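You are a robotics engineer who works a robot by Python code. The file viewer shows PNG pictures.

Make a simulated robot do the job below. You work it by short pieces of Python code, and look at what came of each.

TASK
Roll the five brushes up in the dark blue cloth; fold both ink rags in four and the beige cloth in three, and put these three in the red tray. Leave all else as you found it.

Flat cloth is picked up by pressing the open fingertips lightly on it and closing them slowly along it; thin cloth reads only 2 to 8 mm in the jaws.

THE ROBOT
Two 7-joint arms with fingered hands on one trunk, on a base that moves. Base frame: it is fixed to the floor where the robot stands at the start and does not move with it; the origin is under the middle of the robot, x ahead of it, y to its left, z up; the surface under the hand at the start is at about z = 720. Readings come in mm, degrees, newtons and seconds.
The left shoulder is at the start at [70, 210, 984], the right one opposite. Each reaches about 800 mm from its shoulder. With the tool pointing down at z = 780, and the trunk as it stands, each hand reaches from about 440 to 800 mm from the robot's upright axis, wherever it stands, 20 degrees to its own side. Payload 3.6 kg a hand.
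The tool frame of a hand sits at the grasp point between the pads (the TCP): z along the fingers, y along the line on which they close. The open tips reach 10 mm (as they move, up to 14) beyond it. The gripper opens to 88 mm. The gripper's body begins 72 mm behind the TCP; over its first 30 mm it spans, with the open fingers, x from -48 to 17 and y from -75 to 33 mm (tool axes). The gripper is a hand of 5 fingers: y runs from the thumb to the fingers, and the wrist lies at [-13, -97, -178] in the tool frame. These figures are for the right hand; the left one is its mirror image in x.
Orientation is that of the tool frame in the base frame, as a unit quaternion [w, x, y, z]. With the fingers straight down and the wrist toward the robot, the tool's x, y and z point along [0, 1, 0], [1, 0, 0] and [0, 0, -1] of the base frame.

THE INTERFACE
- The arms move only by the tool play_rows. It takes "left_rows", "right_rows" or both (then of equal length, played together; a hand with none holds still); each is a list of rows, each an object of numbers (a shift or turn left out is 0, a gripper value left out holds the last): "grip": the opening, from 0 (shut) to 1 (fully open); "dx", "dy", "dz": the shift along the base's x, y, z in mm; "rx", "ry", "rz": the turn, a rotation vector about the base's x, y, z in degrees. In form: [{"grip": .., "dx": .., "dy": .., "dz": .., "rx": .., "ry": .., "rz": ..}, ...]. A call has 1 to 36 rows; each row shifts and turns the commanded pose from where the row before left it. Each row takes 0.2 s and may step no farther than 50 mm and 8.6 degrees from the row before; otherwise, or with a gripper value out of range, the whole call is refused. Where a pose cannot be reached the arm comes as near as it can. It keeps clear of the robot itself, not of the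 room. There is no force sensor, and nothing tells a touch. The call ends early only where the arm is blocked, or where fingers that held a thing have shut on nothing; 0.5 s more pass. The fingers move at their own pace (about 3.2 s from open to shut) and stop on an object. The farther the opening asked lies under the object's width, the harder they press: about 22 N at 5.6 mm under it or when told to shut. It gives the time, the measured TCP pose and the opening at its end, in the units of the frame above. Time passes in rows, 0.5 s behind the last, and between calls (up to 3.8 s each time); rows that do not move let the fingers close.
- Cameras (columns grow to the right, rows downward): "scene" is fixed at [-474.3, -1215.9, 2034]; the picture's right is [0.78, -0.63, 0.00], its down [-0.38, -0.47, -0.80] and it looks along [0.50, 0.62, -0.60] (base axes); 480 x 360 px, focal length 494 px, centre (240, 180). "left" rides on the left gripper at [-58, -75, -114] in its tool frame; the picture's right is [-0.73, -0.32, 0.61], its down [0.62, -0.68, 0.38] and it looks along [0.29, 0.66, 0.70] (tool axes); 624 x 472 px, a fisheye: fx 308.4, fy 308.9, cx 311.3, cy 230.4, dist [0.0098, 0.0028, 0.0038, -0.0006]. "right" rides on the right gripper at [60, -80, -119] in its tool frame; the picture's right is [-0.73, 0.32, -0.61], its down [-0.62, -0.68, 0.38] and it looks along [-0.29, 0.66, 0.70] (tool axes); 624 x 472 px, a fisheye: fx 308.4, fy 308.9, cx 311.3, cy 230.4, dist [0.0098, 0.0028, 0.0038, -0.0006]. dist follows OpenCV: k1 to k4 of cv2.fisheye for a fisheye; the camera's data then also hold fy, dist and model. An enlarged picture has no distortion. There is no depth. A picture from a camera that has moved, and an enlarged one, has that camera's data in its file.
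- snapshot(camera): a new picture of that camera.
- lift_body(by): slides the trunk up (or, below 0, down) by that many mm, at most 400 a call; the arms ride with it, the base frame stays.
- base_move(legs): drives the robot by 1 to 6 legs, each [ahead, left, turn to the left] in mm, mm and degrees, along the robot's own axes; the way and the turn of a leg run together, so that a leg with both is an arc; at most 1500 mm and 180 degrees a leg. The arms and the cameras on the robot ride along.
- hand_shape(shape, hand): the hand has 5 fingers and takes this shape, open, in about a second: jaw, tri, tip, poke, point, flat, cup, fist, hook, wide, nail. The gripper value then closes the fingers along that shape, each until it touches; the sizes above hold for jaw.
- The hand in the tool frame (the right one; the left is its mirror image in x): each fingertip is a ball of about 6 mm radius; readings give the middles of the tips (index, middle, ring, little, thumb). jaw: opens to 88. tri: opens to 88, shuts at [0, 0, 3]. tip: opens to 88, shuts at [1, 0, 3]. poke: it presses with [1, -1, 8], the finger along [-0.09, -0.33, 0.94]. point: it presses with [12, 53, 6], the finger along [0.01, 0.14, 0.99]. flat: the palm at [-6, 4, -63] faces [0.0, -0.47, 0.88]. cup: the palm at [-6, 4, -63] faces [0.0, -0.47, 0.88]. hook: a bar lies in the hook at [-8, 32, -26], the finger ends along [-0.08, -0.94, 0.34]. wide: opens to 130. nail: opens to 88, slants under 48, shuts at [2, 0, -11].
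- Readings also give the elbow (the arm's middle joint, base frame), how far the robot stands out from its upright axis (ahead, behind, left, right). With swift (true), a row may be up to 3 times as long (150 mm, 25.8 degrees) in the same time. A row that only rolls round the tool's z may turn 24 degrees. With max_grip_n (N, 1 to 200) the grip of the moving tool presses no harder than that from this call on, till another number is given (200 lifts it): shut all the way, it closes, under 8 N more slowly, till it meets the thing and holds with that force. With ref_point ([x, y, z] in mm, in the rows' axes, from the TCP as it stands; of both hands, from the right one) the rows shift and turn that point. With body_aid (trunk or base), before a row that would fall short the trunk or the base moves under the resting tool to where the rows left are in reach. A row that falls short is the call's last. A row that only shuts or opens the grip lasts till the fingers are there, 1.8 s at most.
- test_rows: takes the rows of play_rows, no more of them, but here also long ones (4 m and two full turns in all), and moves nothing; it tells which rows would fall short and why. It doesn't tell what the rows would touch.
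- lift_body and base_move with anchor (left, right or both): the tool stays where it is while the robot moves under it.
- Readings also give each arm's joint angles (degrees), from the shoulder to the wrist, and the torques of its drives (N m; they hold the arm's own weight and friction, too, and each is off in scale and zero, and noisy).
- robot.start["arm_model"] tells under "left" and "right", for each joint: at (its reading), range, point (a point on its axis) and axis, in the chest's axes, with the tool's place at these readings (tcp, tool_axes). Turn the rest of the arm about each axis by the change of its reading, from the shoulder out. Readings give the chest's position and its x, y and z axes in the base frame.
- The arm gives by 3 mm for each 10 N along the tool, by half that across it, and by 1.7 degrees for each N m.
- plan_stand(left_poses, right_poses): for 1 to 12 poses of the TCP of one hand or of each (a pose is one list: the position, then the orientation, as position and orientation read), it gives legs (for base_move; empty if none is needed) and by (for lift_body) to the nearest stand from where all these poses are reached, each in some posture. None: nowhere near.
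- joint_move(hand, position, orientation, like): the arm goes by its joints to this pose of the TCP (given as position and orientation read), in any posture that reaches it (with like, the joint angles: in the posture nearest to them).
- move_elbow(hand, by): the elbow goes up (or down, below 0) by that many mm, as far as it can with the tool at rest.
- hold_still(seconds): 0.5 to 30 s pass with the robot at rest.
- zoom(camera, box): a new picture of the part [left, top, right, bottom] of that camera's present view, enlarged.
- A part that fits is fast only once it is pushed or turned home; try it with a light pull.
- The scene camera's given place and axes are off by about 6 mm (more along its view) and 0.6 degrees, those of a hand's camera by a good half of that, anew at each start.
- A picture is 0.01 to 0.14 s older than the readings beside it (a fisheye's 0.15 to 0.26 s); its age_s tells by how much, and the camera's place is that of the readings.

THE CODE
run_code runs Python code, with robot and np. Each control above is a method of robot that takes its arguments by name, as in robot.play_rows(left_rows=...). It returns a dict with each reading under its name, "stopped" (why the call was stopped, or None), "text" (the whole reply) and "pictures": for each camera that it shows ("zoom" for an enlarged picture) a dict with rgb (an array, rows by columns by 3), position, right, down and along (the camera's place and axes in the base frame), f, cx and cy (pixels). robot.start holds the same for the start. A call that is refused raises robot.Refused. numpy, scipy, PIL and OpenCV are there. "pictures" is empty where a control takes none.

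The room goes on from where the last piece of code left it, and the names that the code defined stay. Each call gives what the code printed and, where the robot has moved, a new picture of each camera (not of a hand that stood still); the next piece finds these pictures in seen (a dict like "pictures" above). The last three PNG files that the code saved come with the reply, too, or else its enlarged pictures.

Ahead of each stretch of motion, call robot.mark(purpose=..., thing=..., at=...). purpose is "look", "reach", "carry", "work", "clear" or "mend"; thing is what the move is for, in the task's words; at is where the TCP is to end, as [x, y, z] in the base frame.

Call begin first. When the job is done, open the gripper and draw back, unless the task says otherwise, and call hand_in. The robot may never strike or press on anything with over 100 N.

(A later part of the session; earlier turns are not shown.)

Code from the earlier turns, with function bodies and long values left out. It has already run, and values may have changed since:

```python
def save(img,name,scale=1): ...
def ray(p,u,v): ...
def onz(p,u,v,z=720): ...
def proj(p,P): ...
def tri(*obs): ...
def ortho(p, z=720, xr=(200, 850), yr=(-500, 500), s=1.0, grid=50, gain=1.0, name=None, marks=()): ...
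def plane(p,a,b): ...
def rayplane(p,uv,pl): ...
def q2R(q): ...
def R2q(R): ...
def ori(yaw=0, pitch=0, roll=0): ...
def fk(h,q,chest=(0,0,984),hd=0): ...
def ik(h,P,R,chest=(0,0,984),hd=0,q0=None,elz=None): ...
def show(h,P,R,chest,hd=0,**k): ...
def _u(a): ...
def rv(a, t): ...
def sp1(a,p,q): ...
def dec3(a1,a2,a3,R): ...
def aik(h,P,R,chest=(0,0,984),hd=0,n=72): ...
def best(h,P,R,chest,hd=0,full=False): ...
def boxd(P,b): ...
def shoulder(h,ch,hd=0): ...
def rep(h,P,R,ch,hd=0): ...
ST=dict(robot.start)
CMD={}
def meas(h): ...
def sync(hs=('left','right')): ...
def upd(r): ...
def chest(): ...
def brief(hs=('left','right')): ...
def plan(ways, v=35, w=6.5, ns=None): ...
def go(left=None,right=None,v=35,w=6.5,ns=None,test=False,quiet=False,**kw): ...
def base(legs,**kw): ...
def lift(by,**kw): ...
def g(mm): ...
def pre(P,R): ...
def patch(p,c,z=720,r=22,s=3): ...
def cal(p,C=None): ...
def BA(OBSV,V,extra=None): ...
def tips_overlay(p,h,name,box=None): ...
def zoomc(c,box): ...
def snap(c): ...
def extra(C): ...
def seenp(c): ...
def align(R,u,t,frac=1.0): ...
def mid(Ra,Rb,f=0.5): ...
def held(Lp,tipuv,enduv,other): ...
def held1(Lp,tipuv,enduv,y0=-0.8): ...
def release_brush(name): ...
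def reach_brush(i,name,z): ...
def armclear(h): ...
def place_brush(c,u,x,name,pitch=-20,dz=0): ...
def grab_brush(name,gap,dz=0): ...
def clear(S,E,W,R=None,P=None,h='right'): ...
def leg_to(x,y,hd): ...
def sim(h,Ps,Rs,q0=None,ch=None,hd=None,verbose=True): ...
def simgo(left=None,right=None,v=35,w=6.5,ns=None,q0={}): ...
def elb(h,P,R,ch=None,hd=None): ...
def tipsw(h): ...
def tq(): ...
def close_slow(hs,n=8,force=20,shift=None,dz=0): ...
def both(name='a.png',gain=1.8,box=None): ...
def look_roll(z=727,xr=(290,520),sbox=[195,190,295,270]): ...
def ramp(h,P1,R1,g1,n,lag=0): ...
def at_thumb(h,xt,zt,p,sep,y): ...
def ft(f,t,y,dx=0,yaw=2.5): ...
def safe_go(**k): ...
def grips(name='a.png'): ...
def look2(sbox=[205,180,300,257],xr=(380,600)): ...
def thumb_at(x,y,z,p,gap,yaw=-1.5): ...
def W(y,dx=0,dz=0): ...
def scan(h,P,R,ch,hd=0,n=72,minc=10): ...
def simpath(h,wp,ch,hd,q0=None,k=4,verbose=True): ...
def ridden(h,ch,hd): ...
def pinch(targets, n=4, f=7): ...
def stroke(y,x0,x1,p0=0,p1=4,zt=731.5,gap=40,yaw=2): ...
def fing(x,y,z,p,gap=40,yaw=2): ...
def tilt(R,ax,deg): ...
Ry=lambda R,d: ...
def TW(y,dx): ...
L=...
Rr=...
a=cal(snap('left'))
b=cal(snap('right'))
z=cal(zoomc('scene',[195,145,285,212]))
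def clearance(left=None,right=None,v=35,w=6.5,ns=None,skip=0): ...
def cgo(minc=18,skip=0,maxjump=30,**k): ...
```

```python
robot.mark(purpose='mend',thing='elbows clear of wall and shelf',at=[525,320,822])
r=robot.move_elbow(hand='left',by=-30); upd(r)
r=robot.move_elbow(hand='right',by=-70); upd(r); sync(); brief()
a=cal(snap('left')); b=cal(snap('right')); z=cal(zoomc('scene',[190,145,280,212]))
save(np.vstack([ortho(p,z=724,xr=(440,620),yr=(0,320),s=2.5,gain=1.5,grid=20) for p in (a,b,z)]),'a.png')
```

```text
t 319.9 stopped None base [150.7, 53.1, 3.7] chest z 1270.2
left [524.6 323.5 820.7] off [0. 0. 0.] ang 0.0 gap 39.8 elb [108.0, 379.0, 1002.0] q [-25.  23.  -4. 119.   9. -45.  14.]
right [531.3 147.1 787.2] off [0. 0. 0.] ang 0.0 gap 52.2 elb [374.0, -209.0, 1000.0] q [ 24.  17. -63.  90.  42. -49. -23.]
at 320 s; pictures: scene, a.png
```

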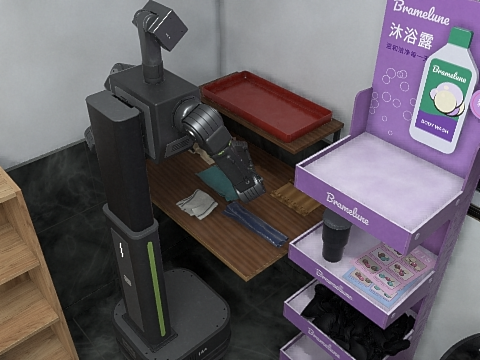

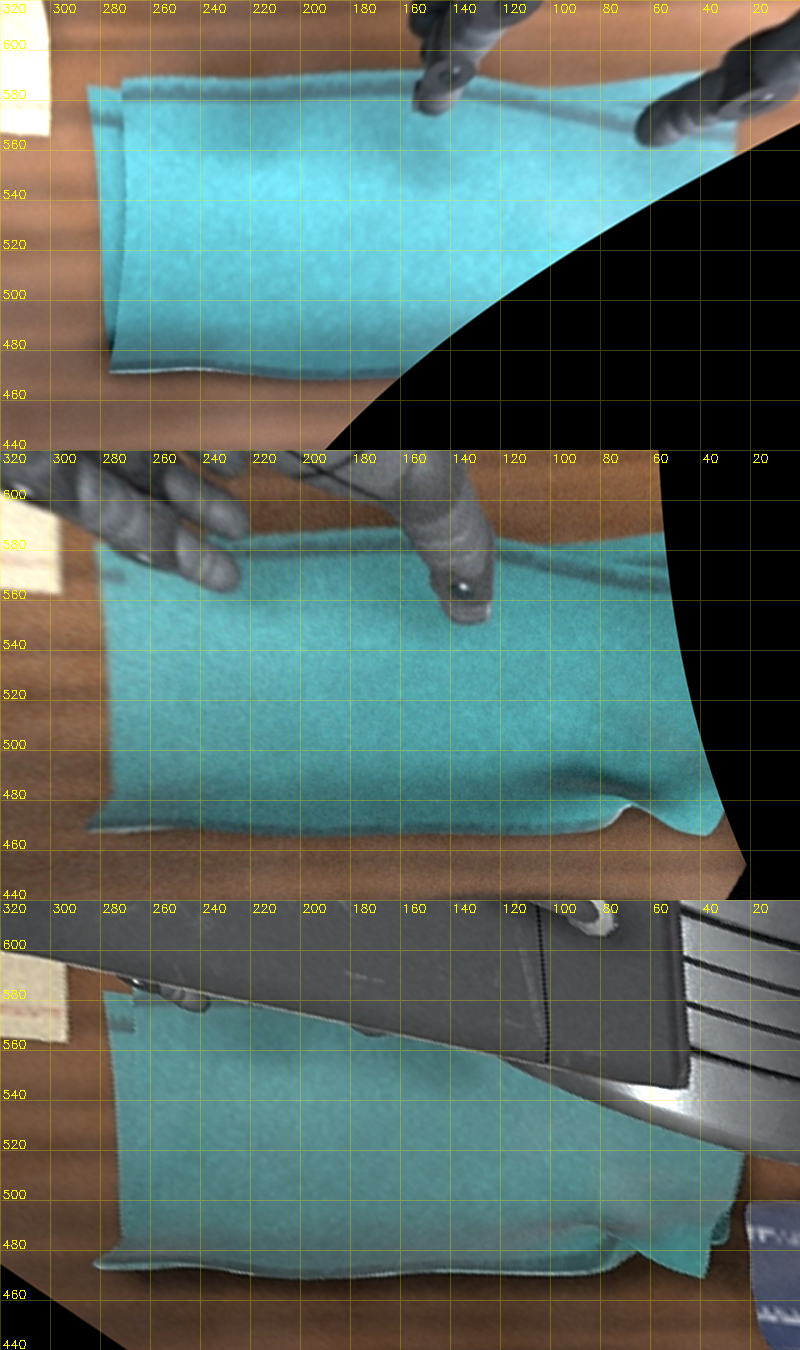

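```python
robot.mark(purpose='reach',thing='teal ink rag',at=[526,155,725])
res=clearance(right=[([526,155,755],ori(90,0.5),g(56)),([526,155,725],None,None),([515,165,810],ori(90,15),None),([500,195,860],ori(90,32),None)],ns=[3,3,4,4])
assert res['right'][0]>18
go(right=[([526,155,755],ori(90,0.5),g(56))],ns=[3],quiet=True)
pinch({'right':([526,155,725],ori(90,0.5))},n=3,f=7)
a=cal(snap('left')); b=cal(snap('right')); save(np.clip(np.hstack([a['rgb'],b['rgb']])*1.7,0,255),'b.png',1.3)
b2=zoomc('right',[180,180,420,420]); save(np.clip(b2['rgb']*1.9,0,255),'a.png',1.2)
```

```text
right worst (39, 'shelf', 11, (361, -220, 998)) margin 32 jump 6 end (47, 'shelf') (343, -218, 990) [ 17.  18. -55.  94.  80. -38. -62.]
t 326.5 stopped None base [150.7, 53.1, 3.7] chest z 1270.2
right [525.4 154.9 730.8] off [-0.6 -0.1  5.8] ang 0.5 gap 0.7 elb [388.0, -177.0, 1003.0] q [ 27.  11. -68.  73.  54. -45. -42.]
right [[519.6, 157.1, 726.5], [534.3, 156.2, 728.1], [548.3, 154.2, 730.9], [561.4, 187.1, 741.0], [525.4, 141.6, 728.7]]
at 327 s; pictures: scene, right, b.png, a.png
```

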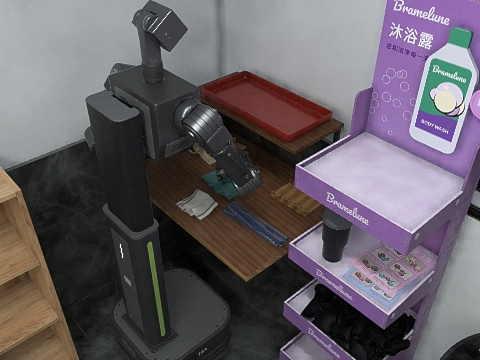

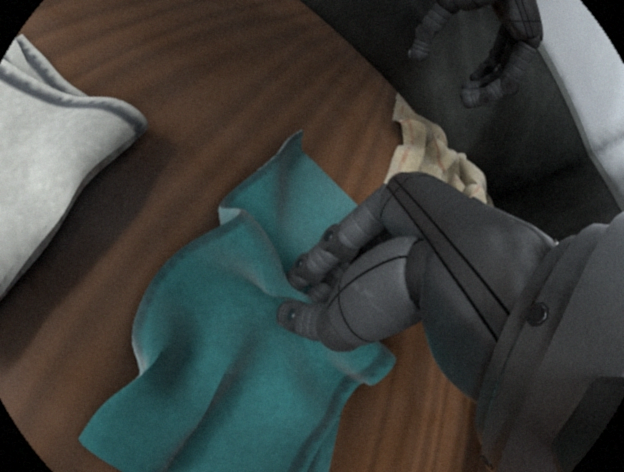

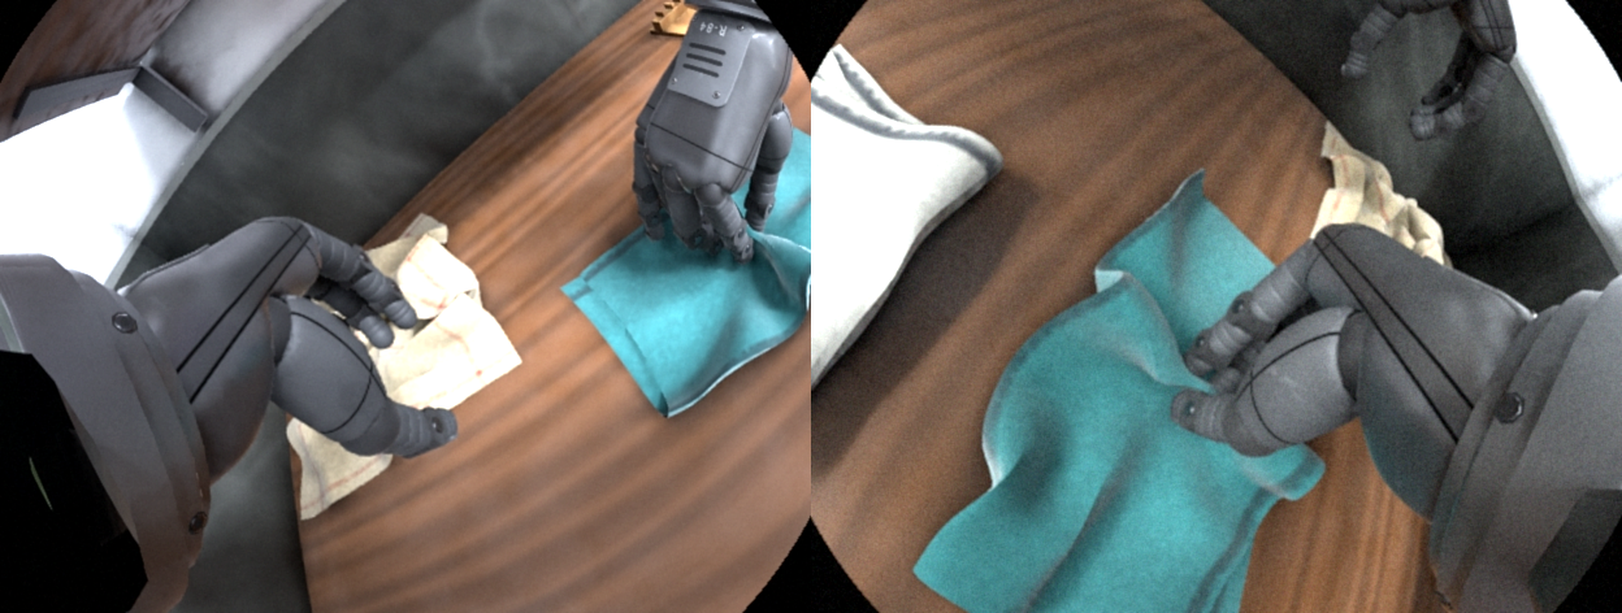

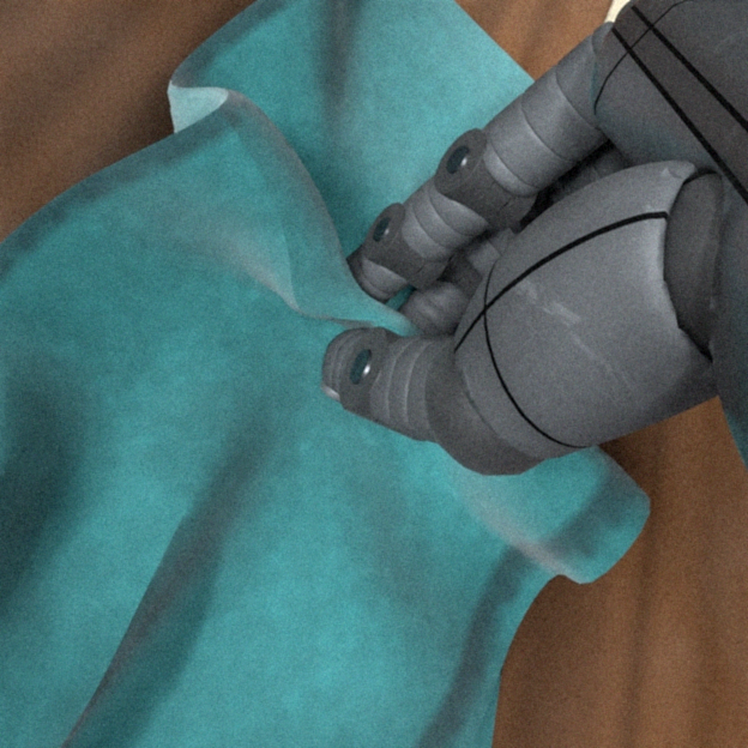

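```python
robot.mark(purpose='work',thing='teal ink rag',at=[500,195,860])
cgo(right=[([526,155,730],None,None),([521,158,785],ori(90,6),None)],ns=[1,4],max_grip_n=9)
a=cal(snap('left')); b=cal(snap('right')); save(np.clip(np.hstack([a['rgb'],b['rgb']])*1.7,0,255),'b.png',1.3)
a2=zoomc('left',[430,100,624,330]); save(np.clip(a2['rgb']*1.6,0,255),'a.png',1.2)
z=cal(zoomc('scene',[195,145,265,200])); save(np.clip(z['rgb']*1.7,0,255),'c.png',2)
```

```text
right worst (44, 'shelf', 5, (385, -203, 1006)) margin 33 jump 4 end (44, 'shelf') (385, -203, 1006) [ 27.  16. -65.  85.  57. -48. -39.]
t 328.1 stopped None base [150.7, 53.1, 3.7] chest z 1270.2
right [520.4 157.2 786.2] off [-0.6 -0.8  1.2] ang 0.3 gap 0.0 elb [386.0, -207.0, 1006.0] q [ 27.  16. -65.  87.  56. -48. -38.]
at 328 s; pictures: scene, right, b.png, a.png, c.png
```

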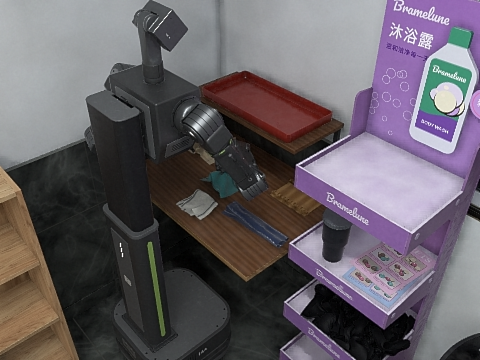

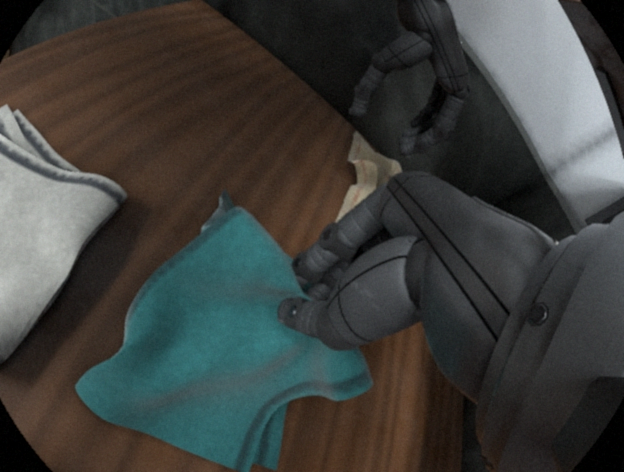

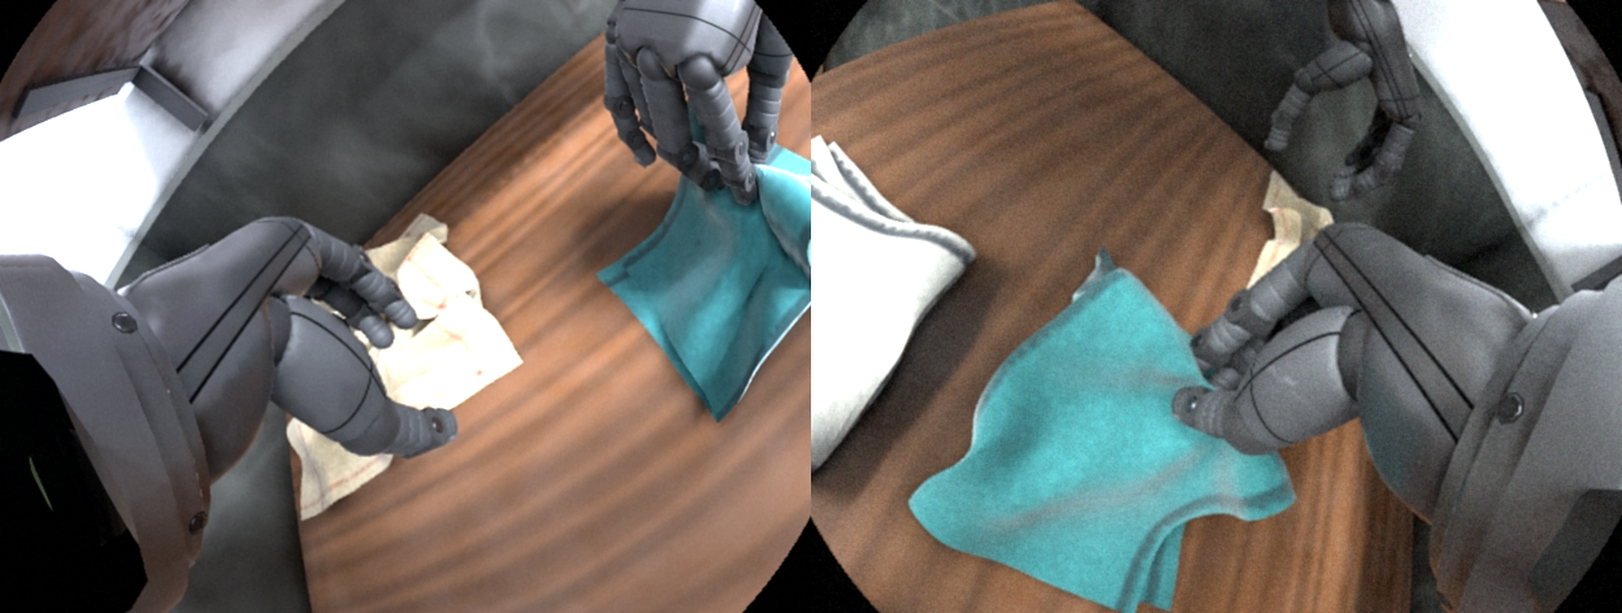

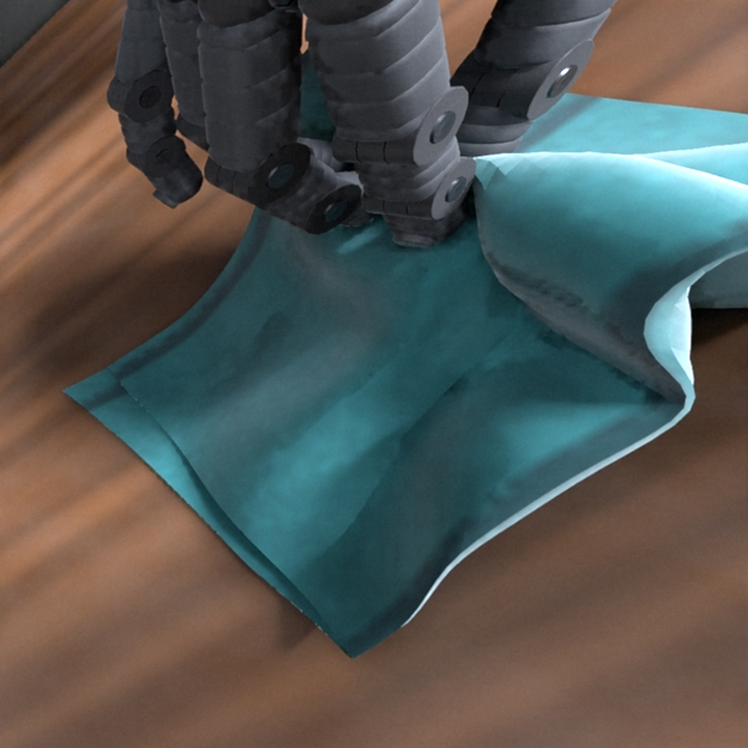

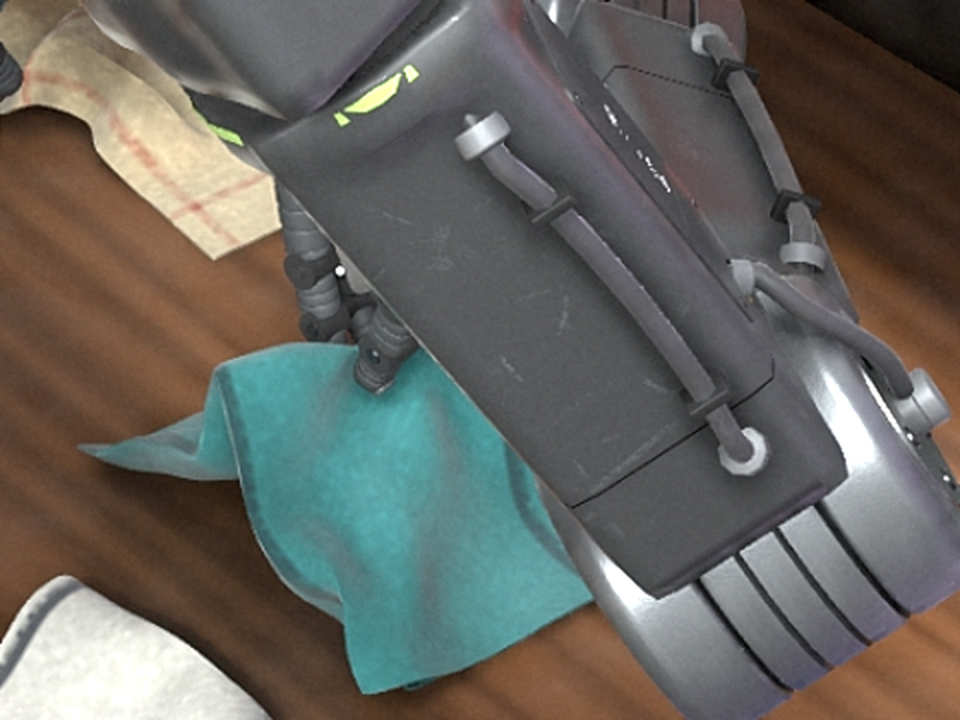

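```python
cgo(right=[([510,170,830],ori(90,18),None),([500,200,864],ori(90,34),None)],ns=[3,3],max_grip_n=9)
a=cal(snap('left')); b=cal(snap('right')); save(np.clip(np.hstack([a['rgb'],b['rgb']])*1.7,0,255),'b.png',1.3)
z=cal(zoomc('scene',[185,130,265,190])); save(np.clip(z['rgb']*1.7,0,255),'c.png',2)
```

```text
right worst (33, 'shelf', 3, (369, -224, 1003)) margin 35 jump 8 end (48, 'shelf') (343, -216, 989) [ 17.  18. -55.  93.  83. -37. -65.]
t 330.4 stopped None base [150.7, 53.1, 3.7] chest z 1270.2
right [499.5 199.4 865.1] off [-0.5 -0.6  1.1] ang 0.3 gap 0.0 elb [355.0, -226.0, 995.1] q [ 20.  20. -59.  94.  84. -34. -63.]
at 332 s; pictures: scene, right, b.png, c.png
```

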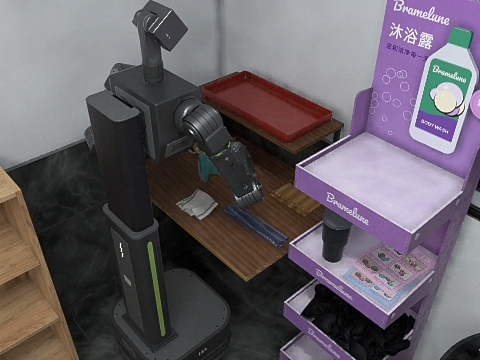

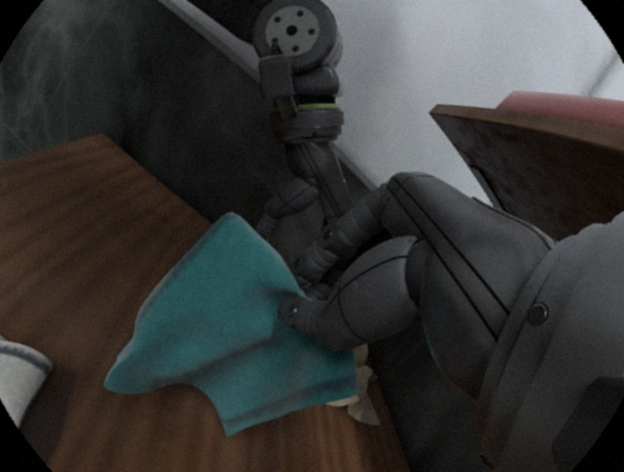

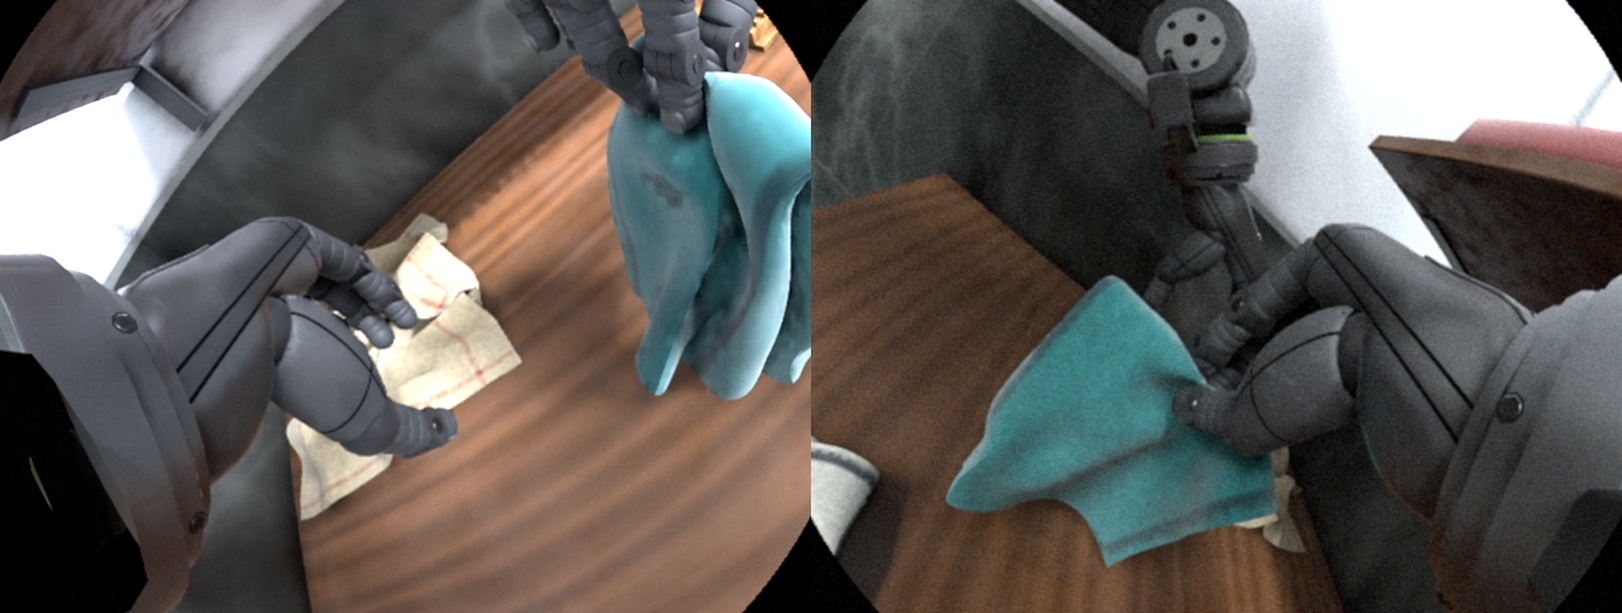

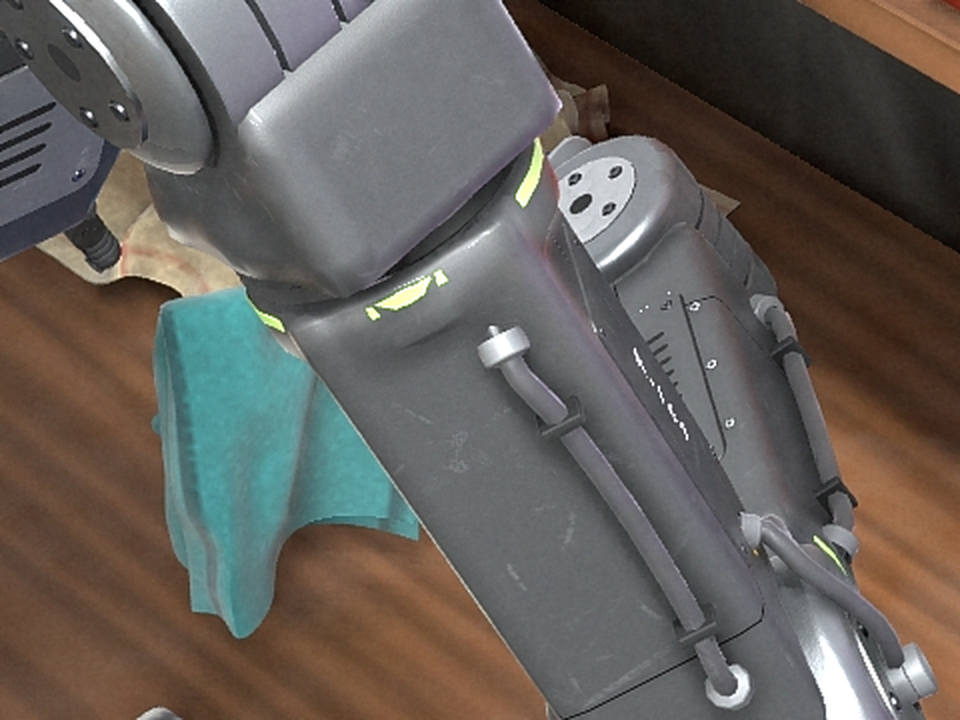

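```python
a2=cal(zoomc('left',[400,20,624,330])); save(np.clip(a2['rgb']*1.7,0,255),'a.png',1.6)
b2=cal(zoomc('right',[80,180,380,460])); save(np.clip(b2['rgb']*2.0,0,255),'b.png',1.3)
for n,(sp,rp) in dict(c1=((240,637),(105,384)),ridge=((163,303),(231,213)),far=((418,540),(228,436))).items():
    print(n,tri((z,sp[0]/2,sp[1]/2),(b,rp[0],rp[1])))
```

```text
c1 (array([449.5, 171.1, 749.5]), [2.7, 2.7])
ridge (array([447.6, 202.3, 873.8]), [0.9, 0.9])
far (array([551.3, 201.5, 725.1]), [1.4, 1.4])
at 332 s; pictures: a.png, b.png
```

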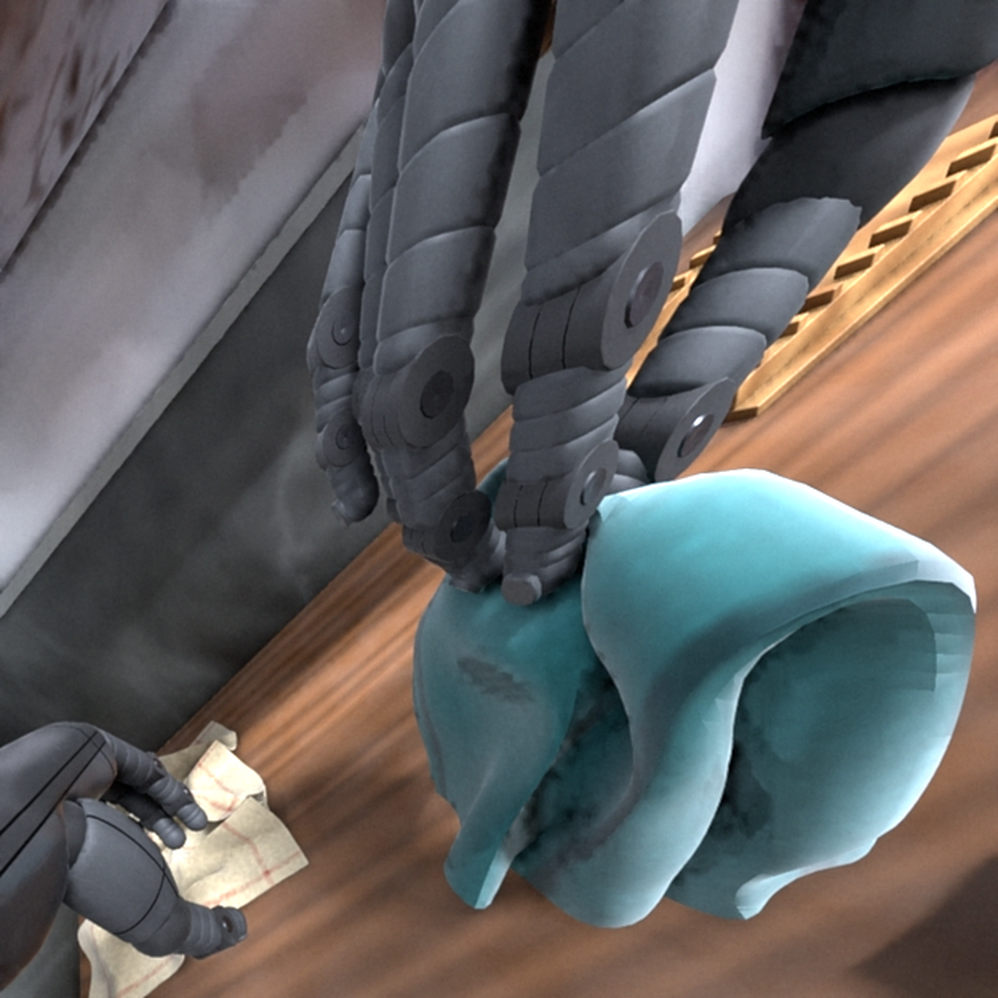

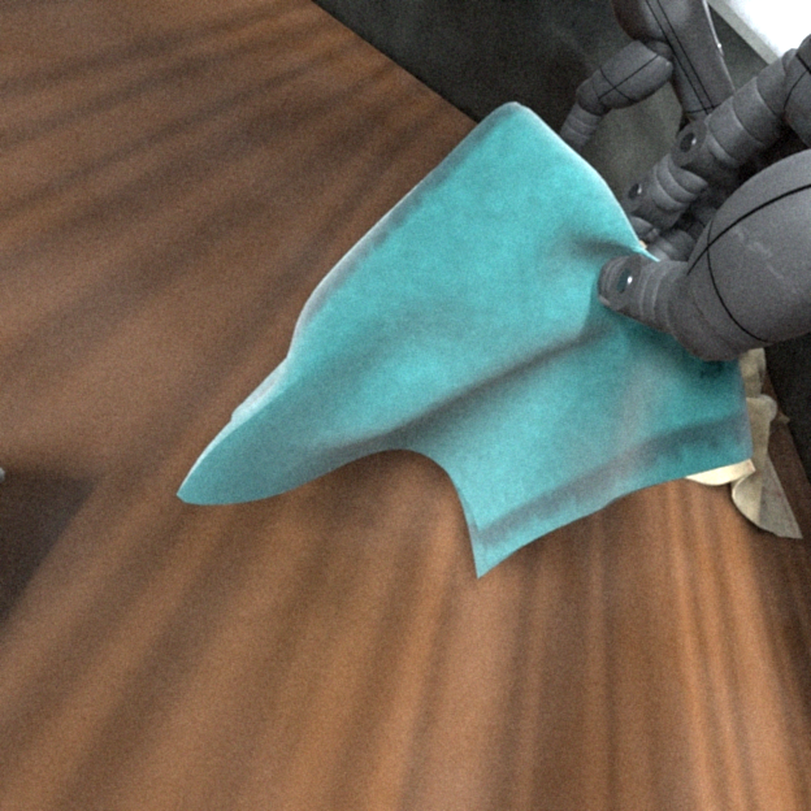

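```python
Rr=[([508,205,848],ori(90,37),None),([512,168,834],ori(90,39),None),([514,125,801],ori(90,39),None),([515,92,768],ori(90,36),None),([515,70,740],ori(90,30),None)]
robot.mark(purpose='work',thing='teal ink rag',at=[515,70,740])
cgo(right=Rr,ns=[2,3,3,3,2],max_grip_n=9)
a=cal(snap('left')); b=cal(snap('right')); save(np.clip(np.hstack([a['rgb'],b['rgb']])*1.7,0,255),'b.png',1.3)
a2=cal(zoomc('left',[450,70,624,300])); save(np.clip(a2['rgb']*1.7,0,255),'a.png',1.4)
z=cal(zoomc('scene',[195,155,265,208])); save(np.clip(z['rgb']*1.7,0,255),'c.png',2)
```

```text
right worst (48, 'shelf', 0, (355, -223, 996)) margin 32 jump 7 end (65, 'table') (318, -247, 989) [  11.   23.  -46.   72.  107.  -48. -103.]
t 334.9 stopped None base [150.7, 53.1, 3.7] chest z 1269.8
right [514.   69.1 741.4] off [-1.  -0.9  1.4] ang 0.2 gap 0.0 elb [318.0, -254.0, 990.0] q [  11.   24.  -47.   73.  107.  -47. -102.]
at 335 s; pictures: scene, right, b.png, a.png, c.png
```

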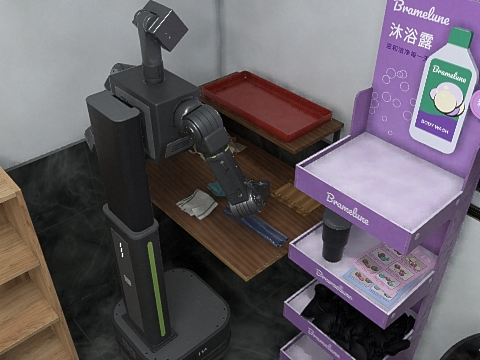

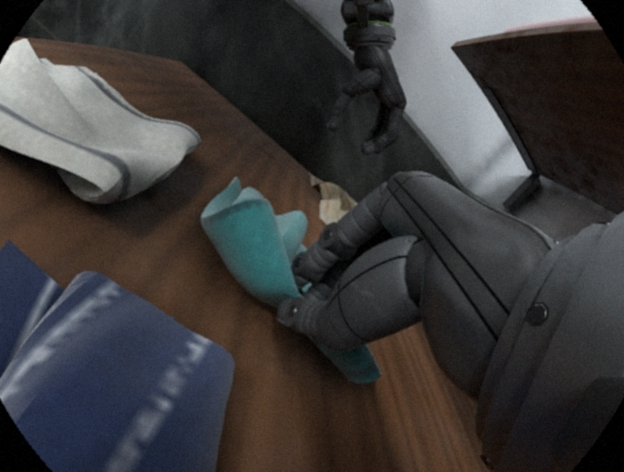

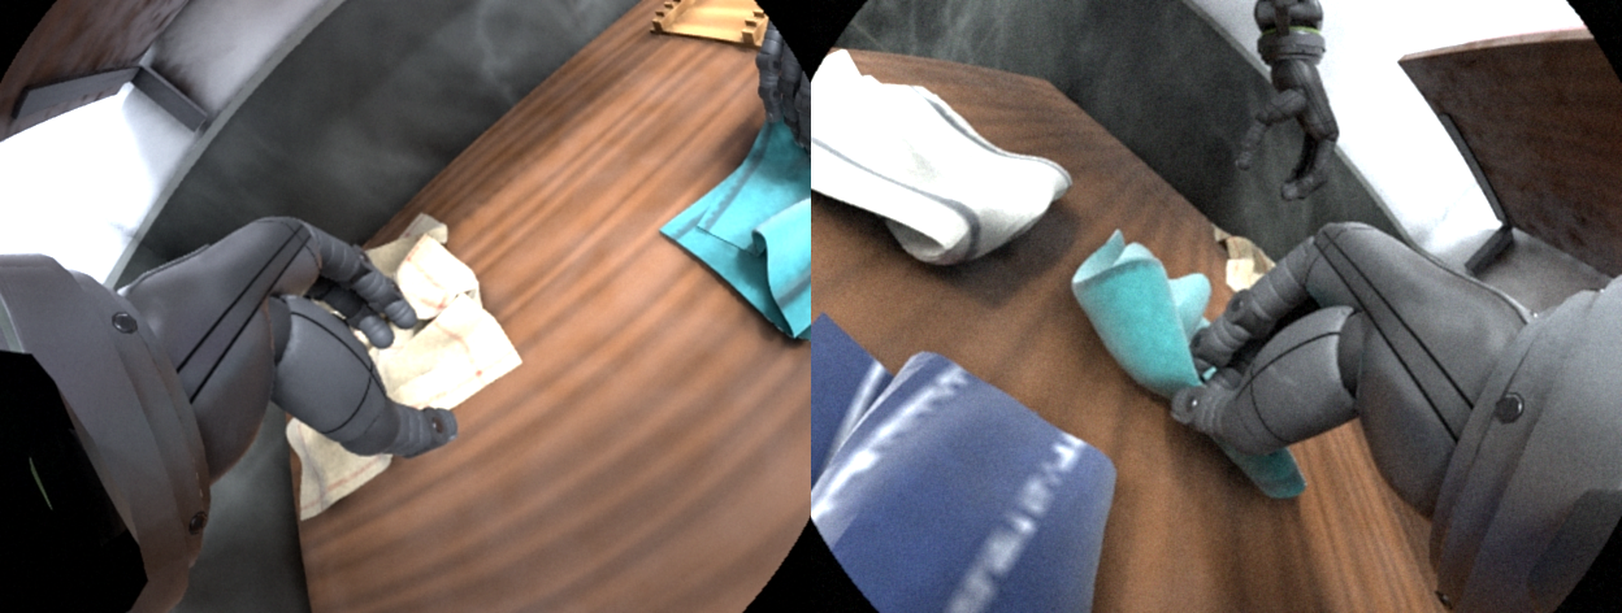

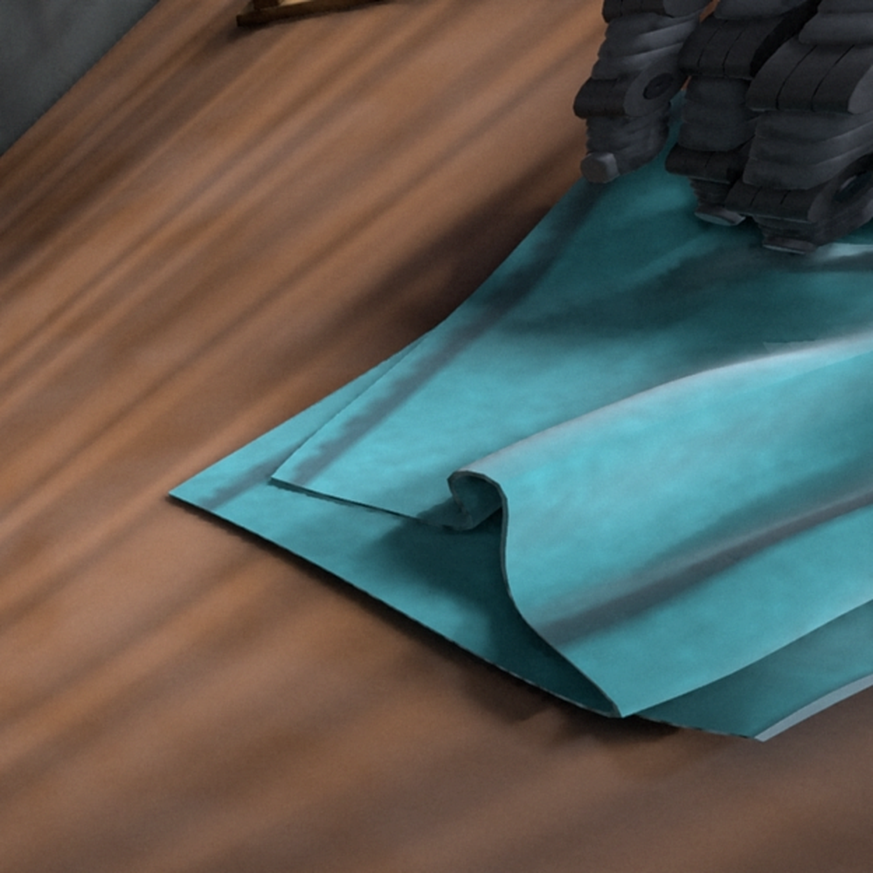

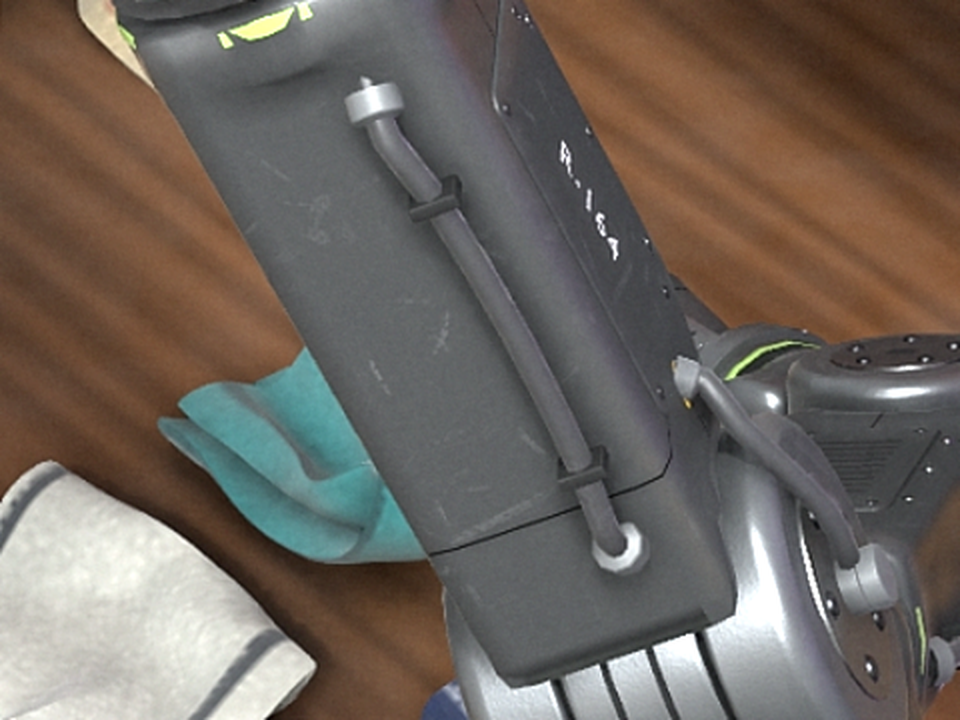

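```python
for n,(u,v,zz) in dict(botfar=(170,495,722),topfar=(272,480,725),botnear=(762,740,726),base=(455,528,727),crest=(470,475,748),topnear=(620,715,738)).items():
    print(n,onz(a2,u/1.4,v/1.4,zz).round(0))
for n,(sp,lp) in dict(topnear=((178,405),(620,715)),botnear=((160,420),(762,740))).items():
    print(n,tri((z,sp[0]/2,sp[1]/2),(a2,lp[0]/1.4,lp[1]/1.4)))
print('ridge near end',tri((z,320/2,478/2),(b,236,190)),tri((z,362/2,530/2),(b,203,217)))
Ls=[([540,215,790],ori(0,5),g(10)),([548,160,760],ori(0,0),g(10)),([548,158,738],ori(0,0),g(10)),([462,158,738],ori(0,0),g(10)),([455,165,785],ori(0,5),g(10))]
clearance(left=Ls,ns=[4,3,2,6,2]); go(left=Ls,ns=[4,3,2,6,2],test=True)
```

```text
botfar [577. 178. 722.]
topfar [558. 161. 725.]
botnear [456. 166. 726.]
base [517. 154. 727.]
crest [515. 154. 748.]
topnear [466. 179. 738.]
topnear (array([468.6, 174.5, 727.3]), [0.3, 0.3])
botnear (array([456.2, 168. , 730.8]), [0.6, 0.6])
ridge near end (array([459.5,  87.5, 754.8]), [1.5, 1.5]) (array([456.7,  62.8, 747.7]), [4.4, 4.4])
left worst (57, 'lwall', 0, (110, 383, 1001)) margin 23 jump 7 end (159, 'table') (68, 269, 995) [-32.   4. -22. 119. -24. -48.  24.]
n 17 max step 32 ['every row is in reach']
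at 335 s; pictures: scene
```

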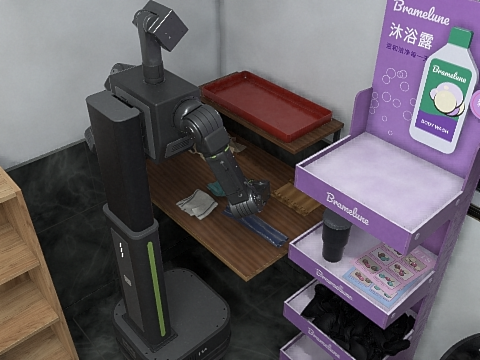

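```python
Rs_=ori(-18,0)
Ls=[([538,215,790],ori(-10,4),g(14)),([546,148,760],Rs_,g(14)),([544,146,737.5],Rs_,g(14)),([505,146,737],Rs_,g(14)),([470,146,737],Rs_,g(14))]
go(left=Ls,ns=[4,3,2,3,3],test=True)
robot.mark(purpose='work',thing='teal ink rag',at=[470,146,737])
cgo(left=Ls[:4],ns=[4,3,2,3],max_grip_n=9)
a=cal(snap('left')); b=cal(snap('right')); save(np.clip(np.hstack([a['rgb'],b['rgb']])*1.7,0,255),'b.png',1.3)
z=cal(zoomc('scene',[195,155,265,208])); save(np.clip(z['rgb']*1.7,0,255),'c.png',2)
```

```text
n 15 max step 30 ['every row is in reach']
left worst (57, 'lwall', 0, (110, 383, 1001)) margin 26 jump 4 end (118, 'table') (153, 302, 969) [-15.   9. -26. 102.  -3. -48.   7.]
t 338.5 stopped None base [150.7, 53.1, 3.7] chest z 1270.5
left [504.1 145.  737.8] off [-0.9 -1.   0.8] ang 0.2 gap 15.4 elb [161.0, 320.0, 971.0] q [-13.  14. -30. 103.  -3. -49.  14.]
at 339 s; pictures: scene, left, b.png, c.png
```

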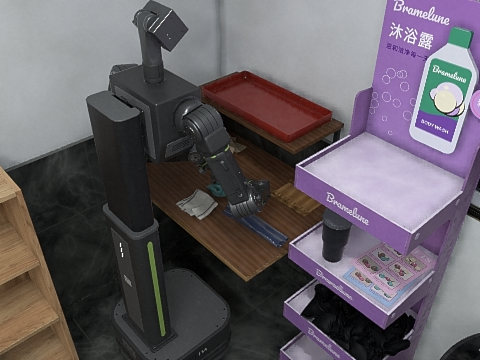

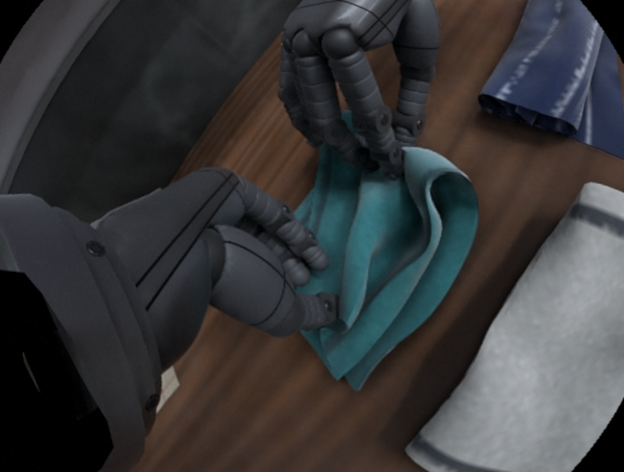

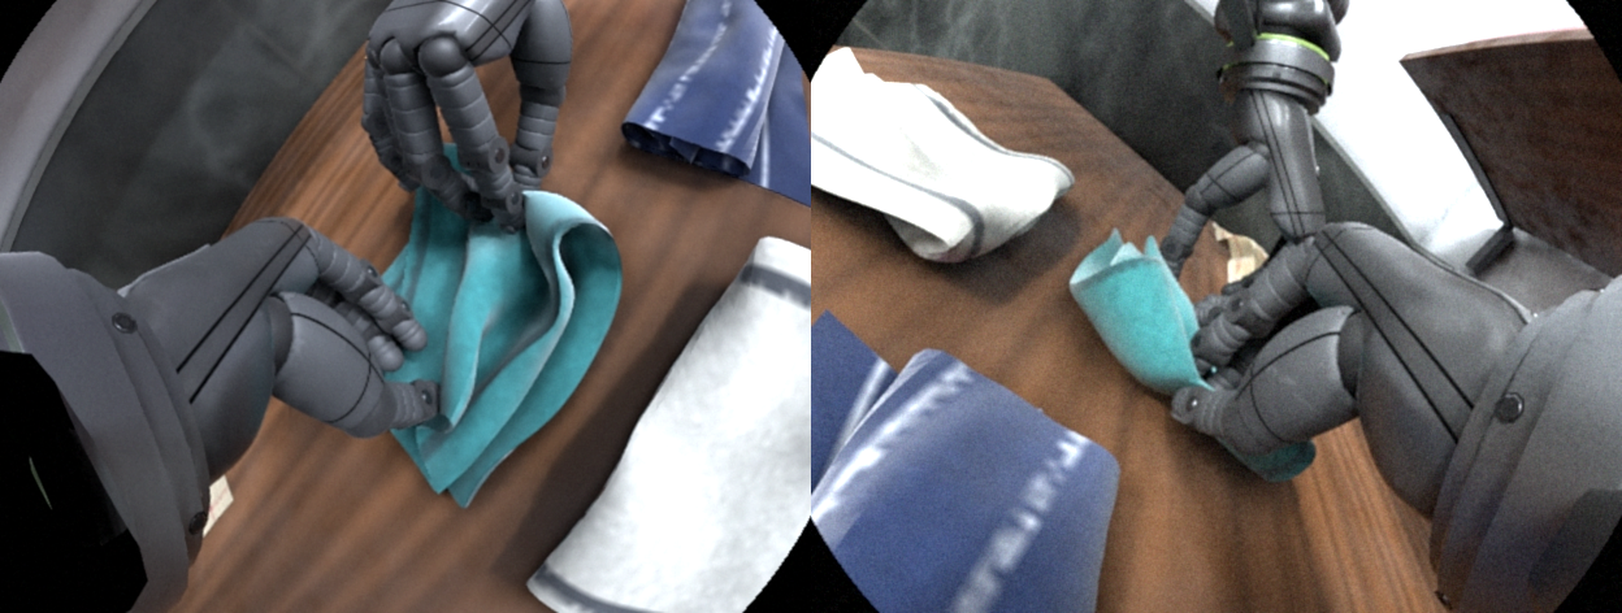

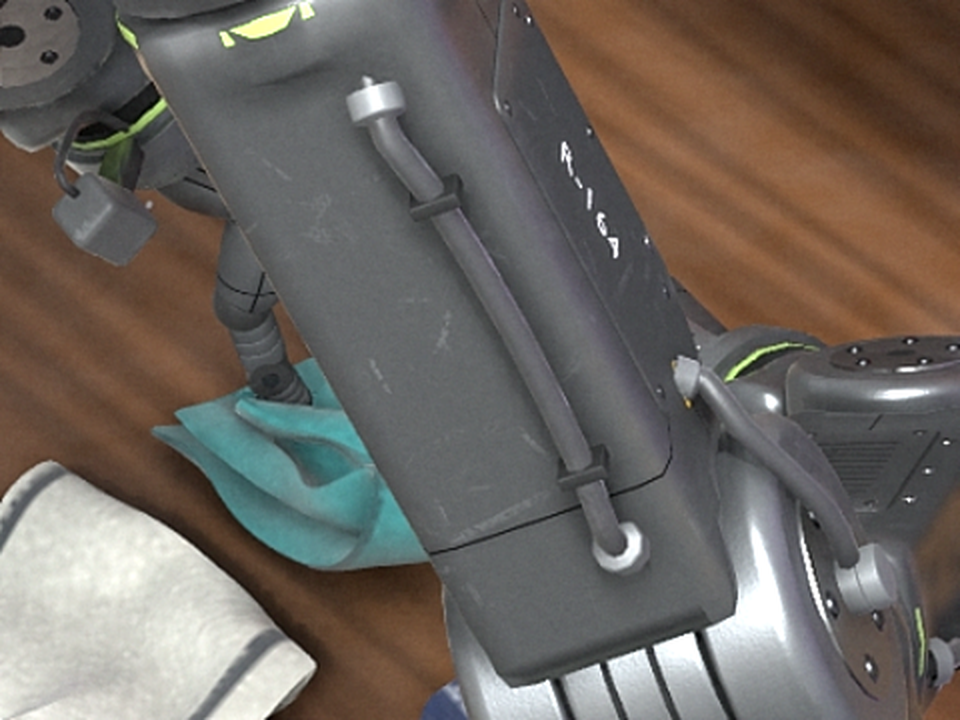

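```python
robot.mark(purpose='work',thing='teal ink rag',at=[555,146,735])
cgo(left=[([510,146,735],Rs_,None),([540,146,734.5],Rs_,None)],ns=[1,3],max_grip_n=9)
a=cal(snap('left')); b=cal(snap('right')); save(np.clip(np.hstack([a['rgb'],b['rgb']])*1.7,0,255),'b.png',1.3)
import time
```

```text
left worst (115, 'table', 4, (193, 314, 967)) margin 32 jump 2 end (115, 'table') (193, 314, 967) [ -7.  12. -30.  97.  -0. -49.  12.]
t 339.9 stopped None base [150.7, 53.1, 3.7] chest z 1270.5
left [538.4 144.9 735.7] off [-1.6 -1.1  1.2] ang 0.3 gap 15.4 elb [192.0, 315.0, 967.0] q [ -7.  12. -30.  98.  -0. -49.  12.]
at 340 s; pictures: scene, left, b.png
```

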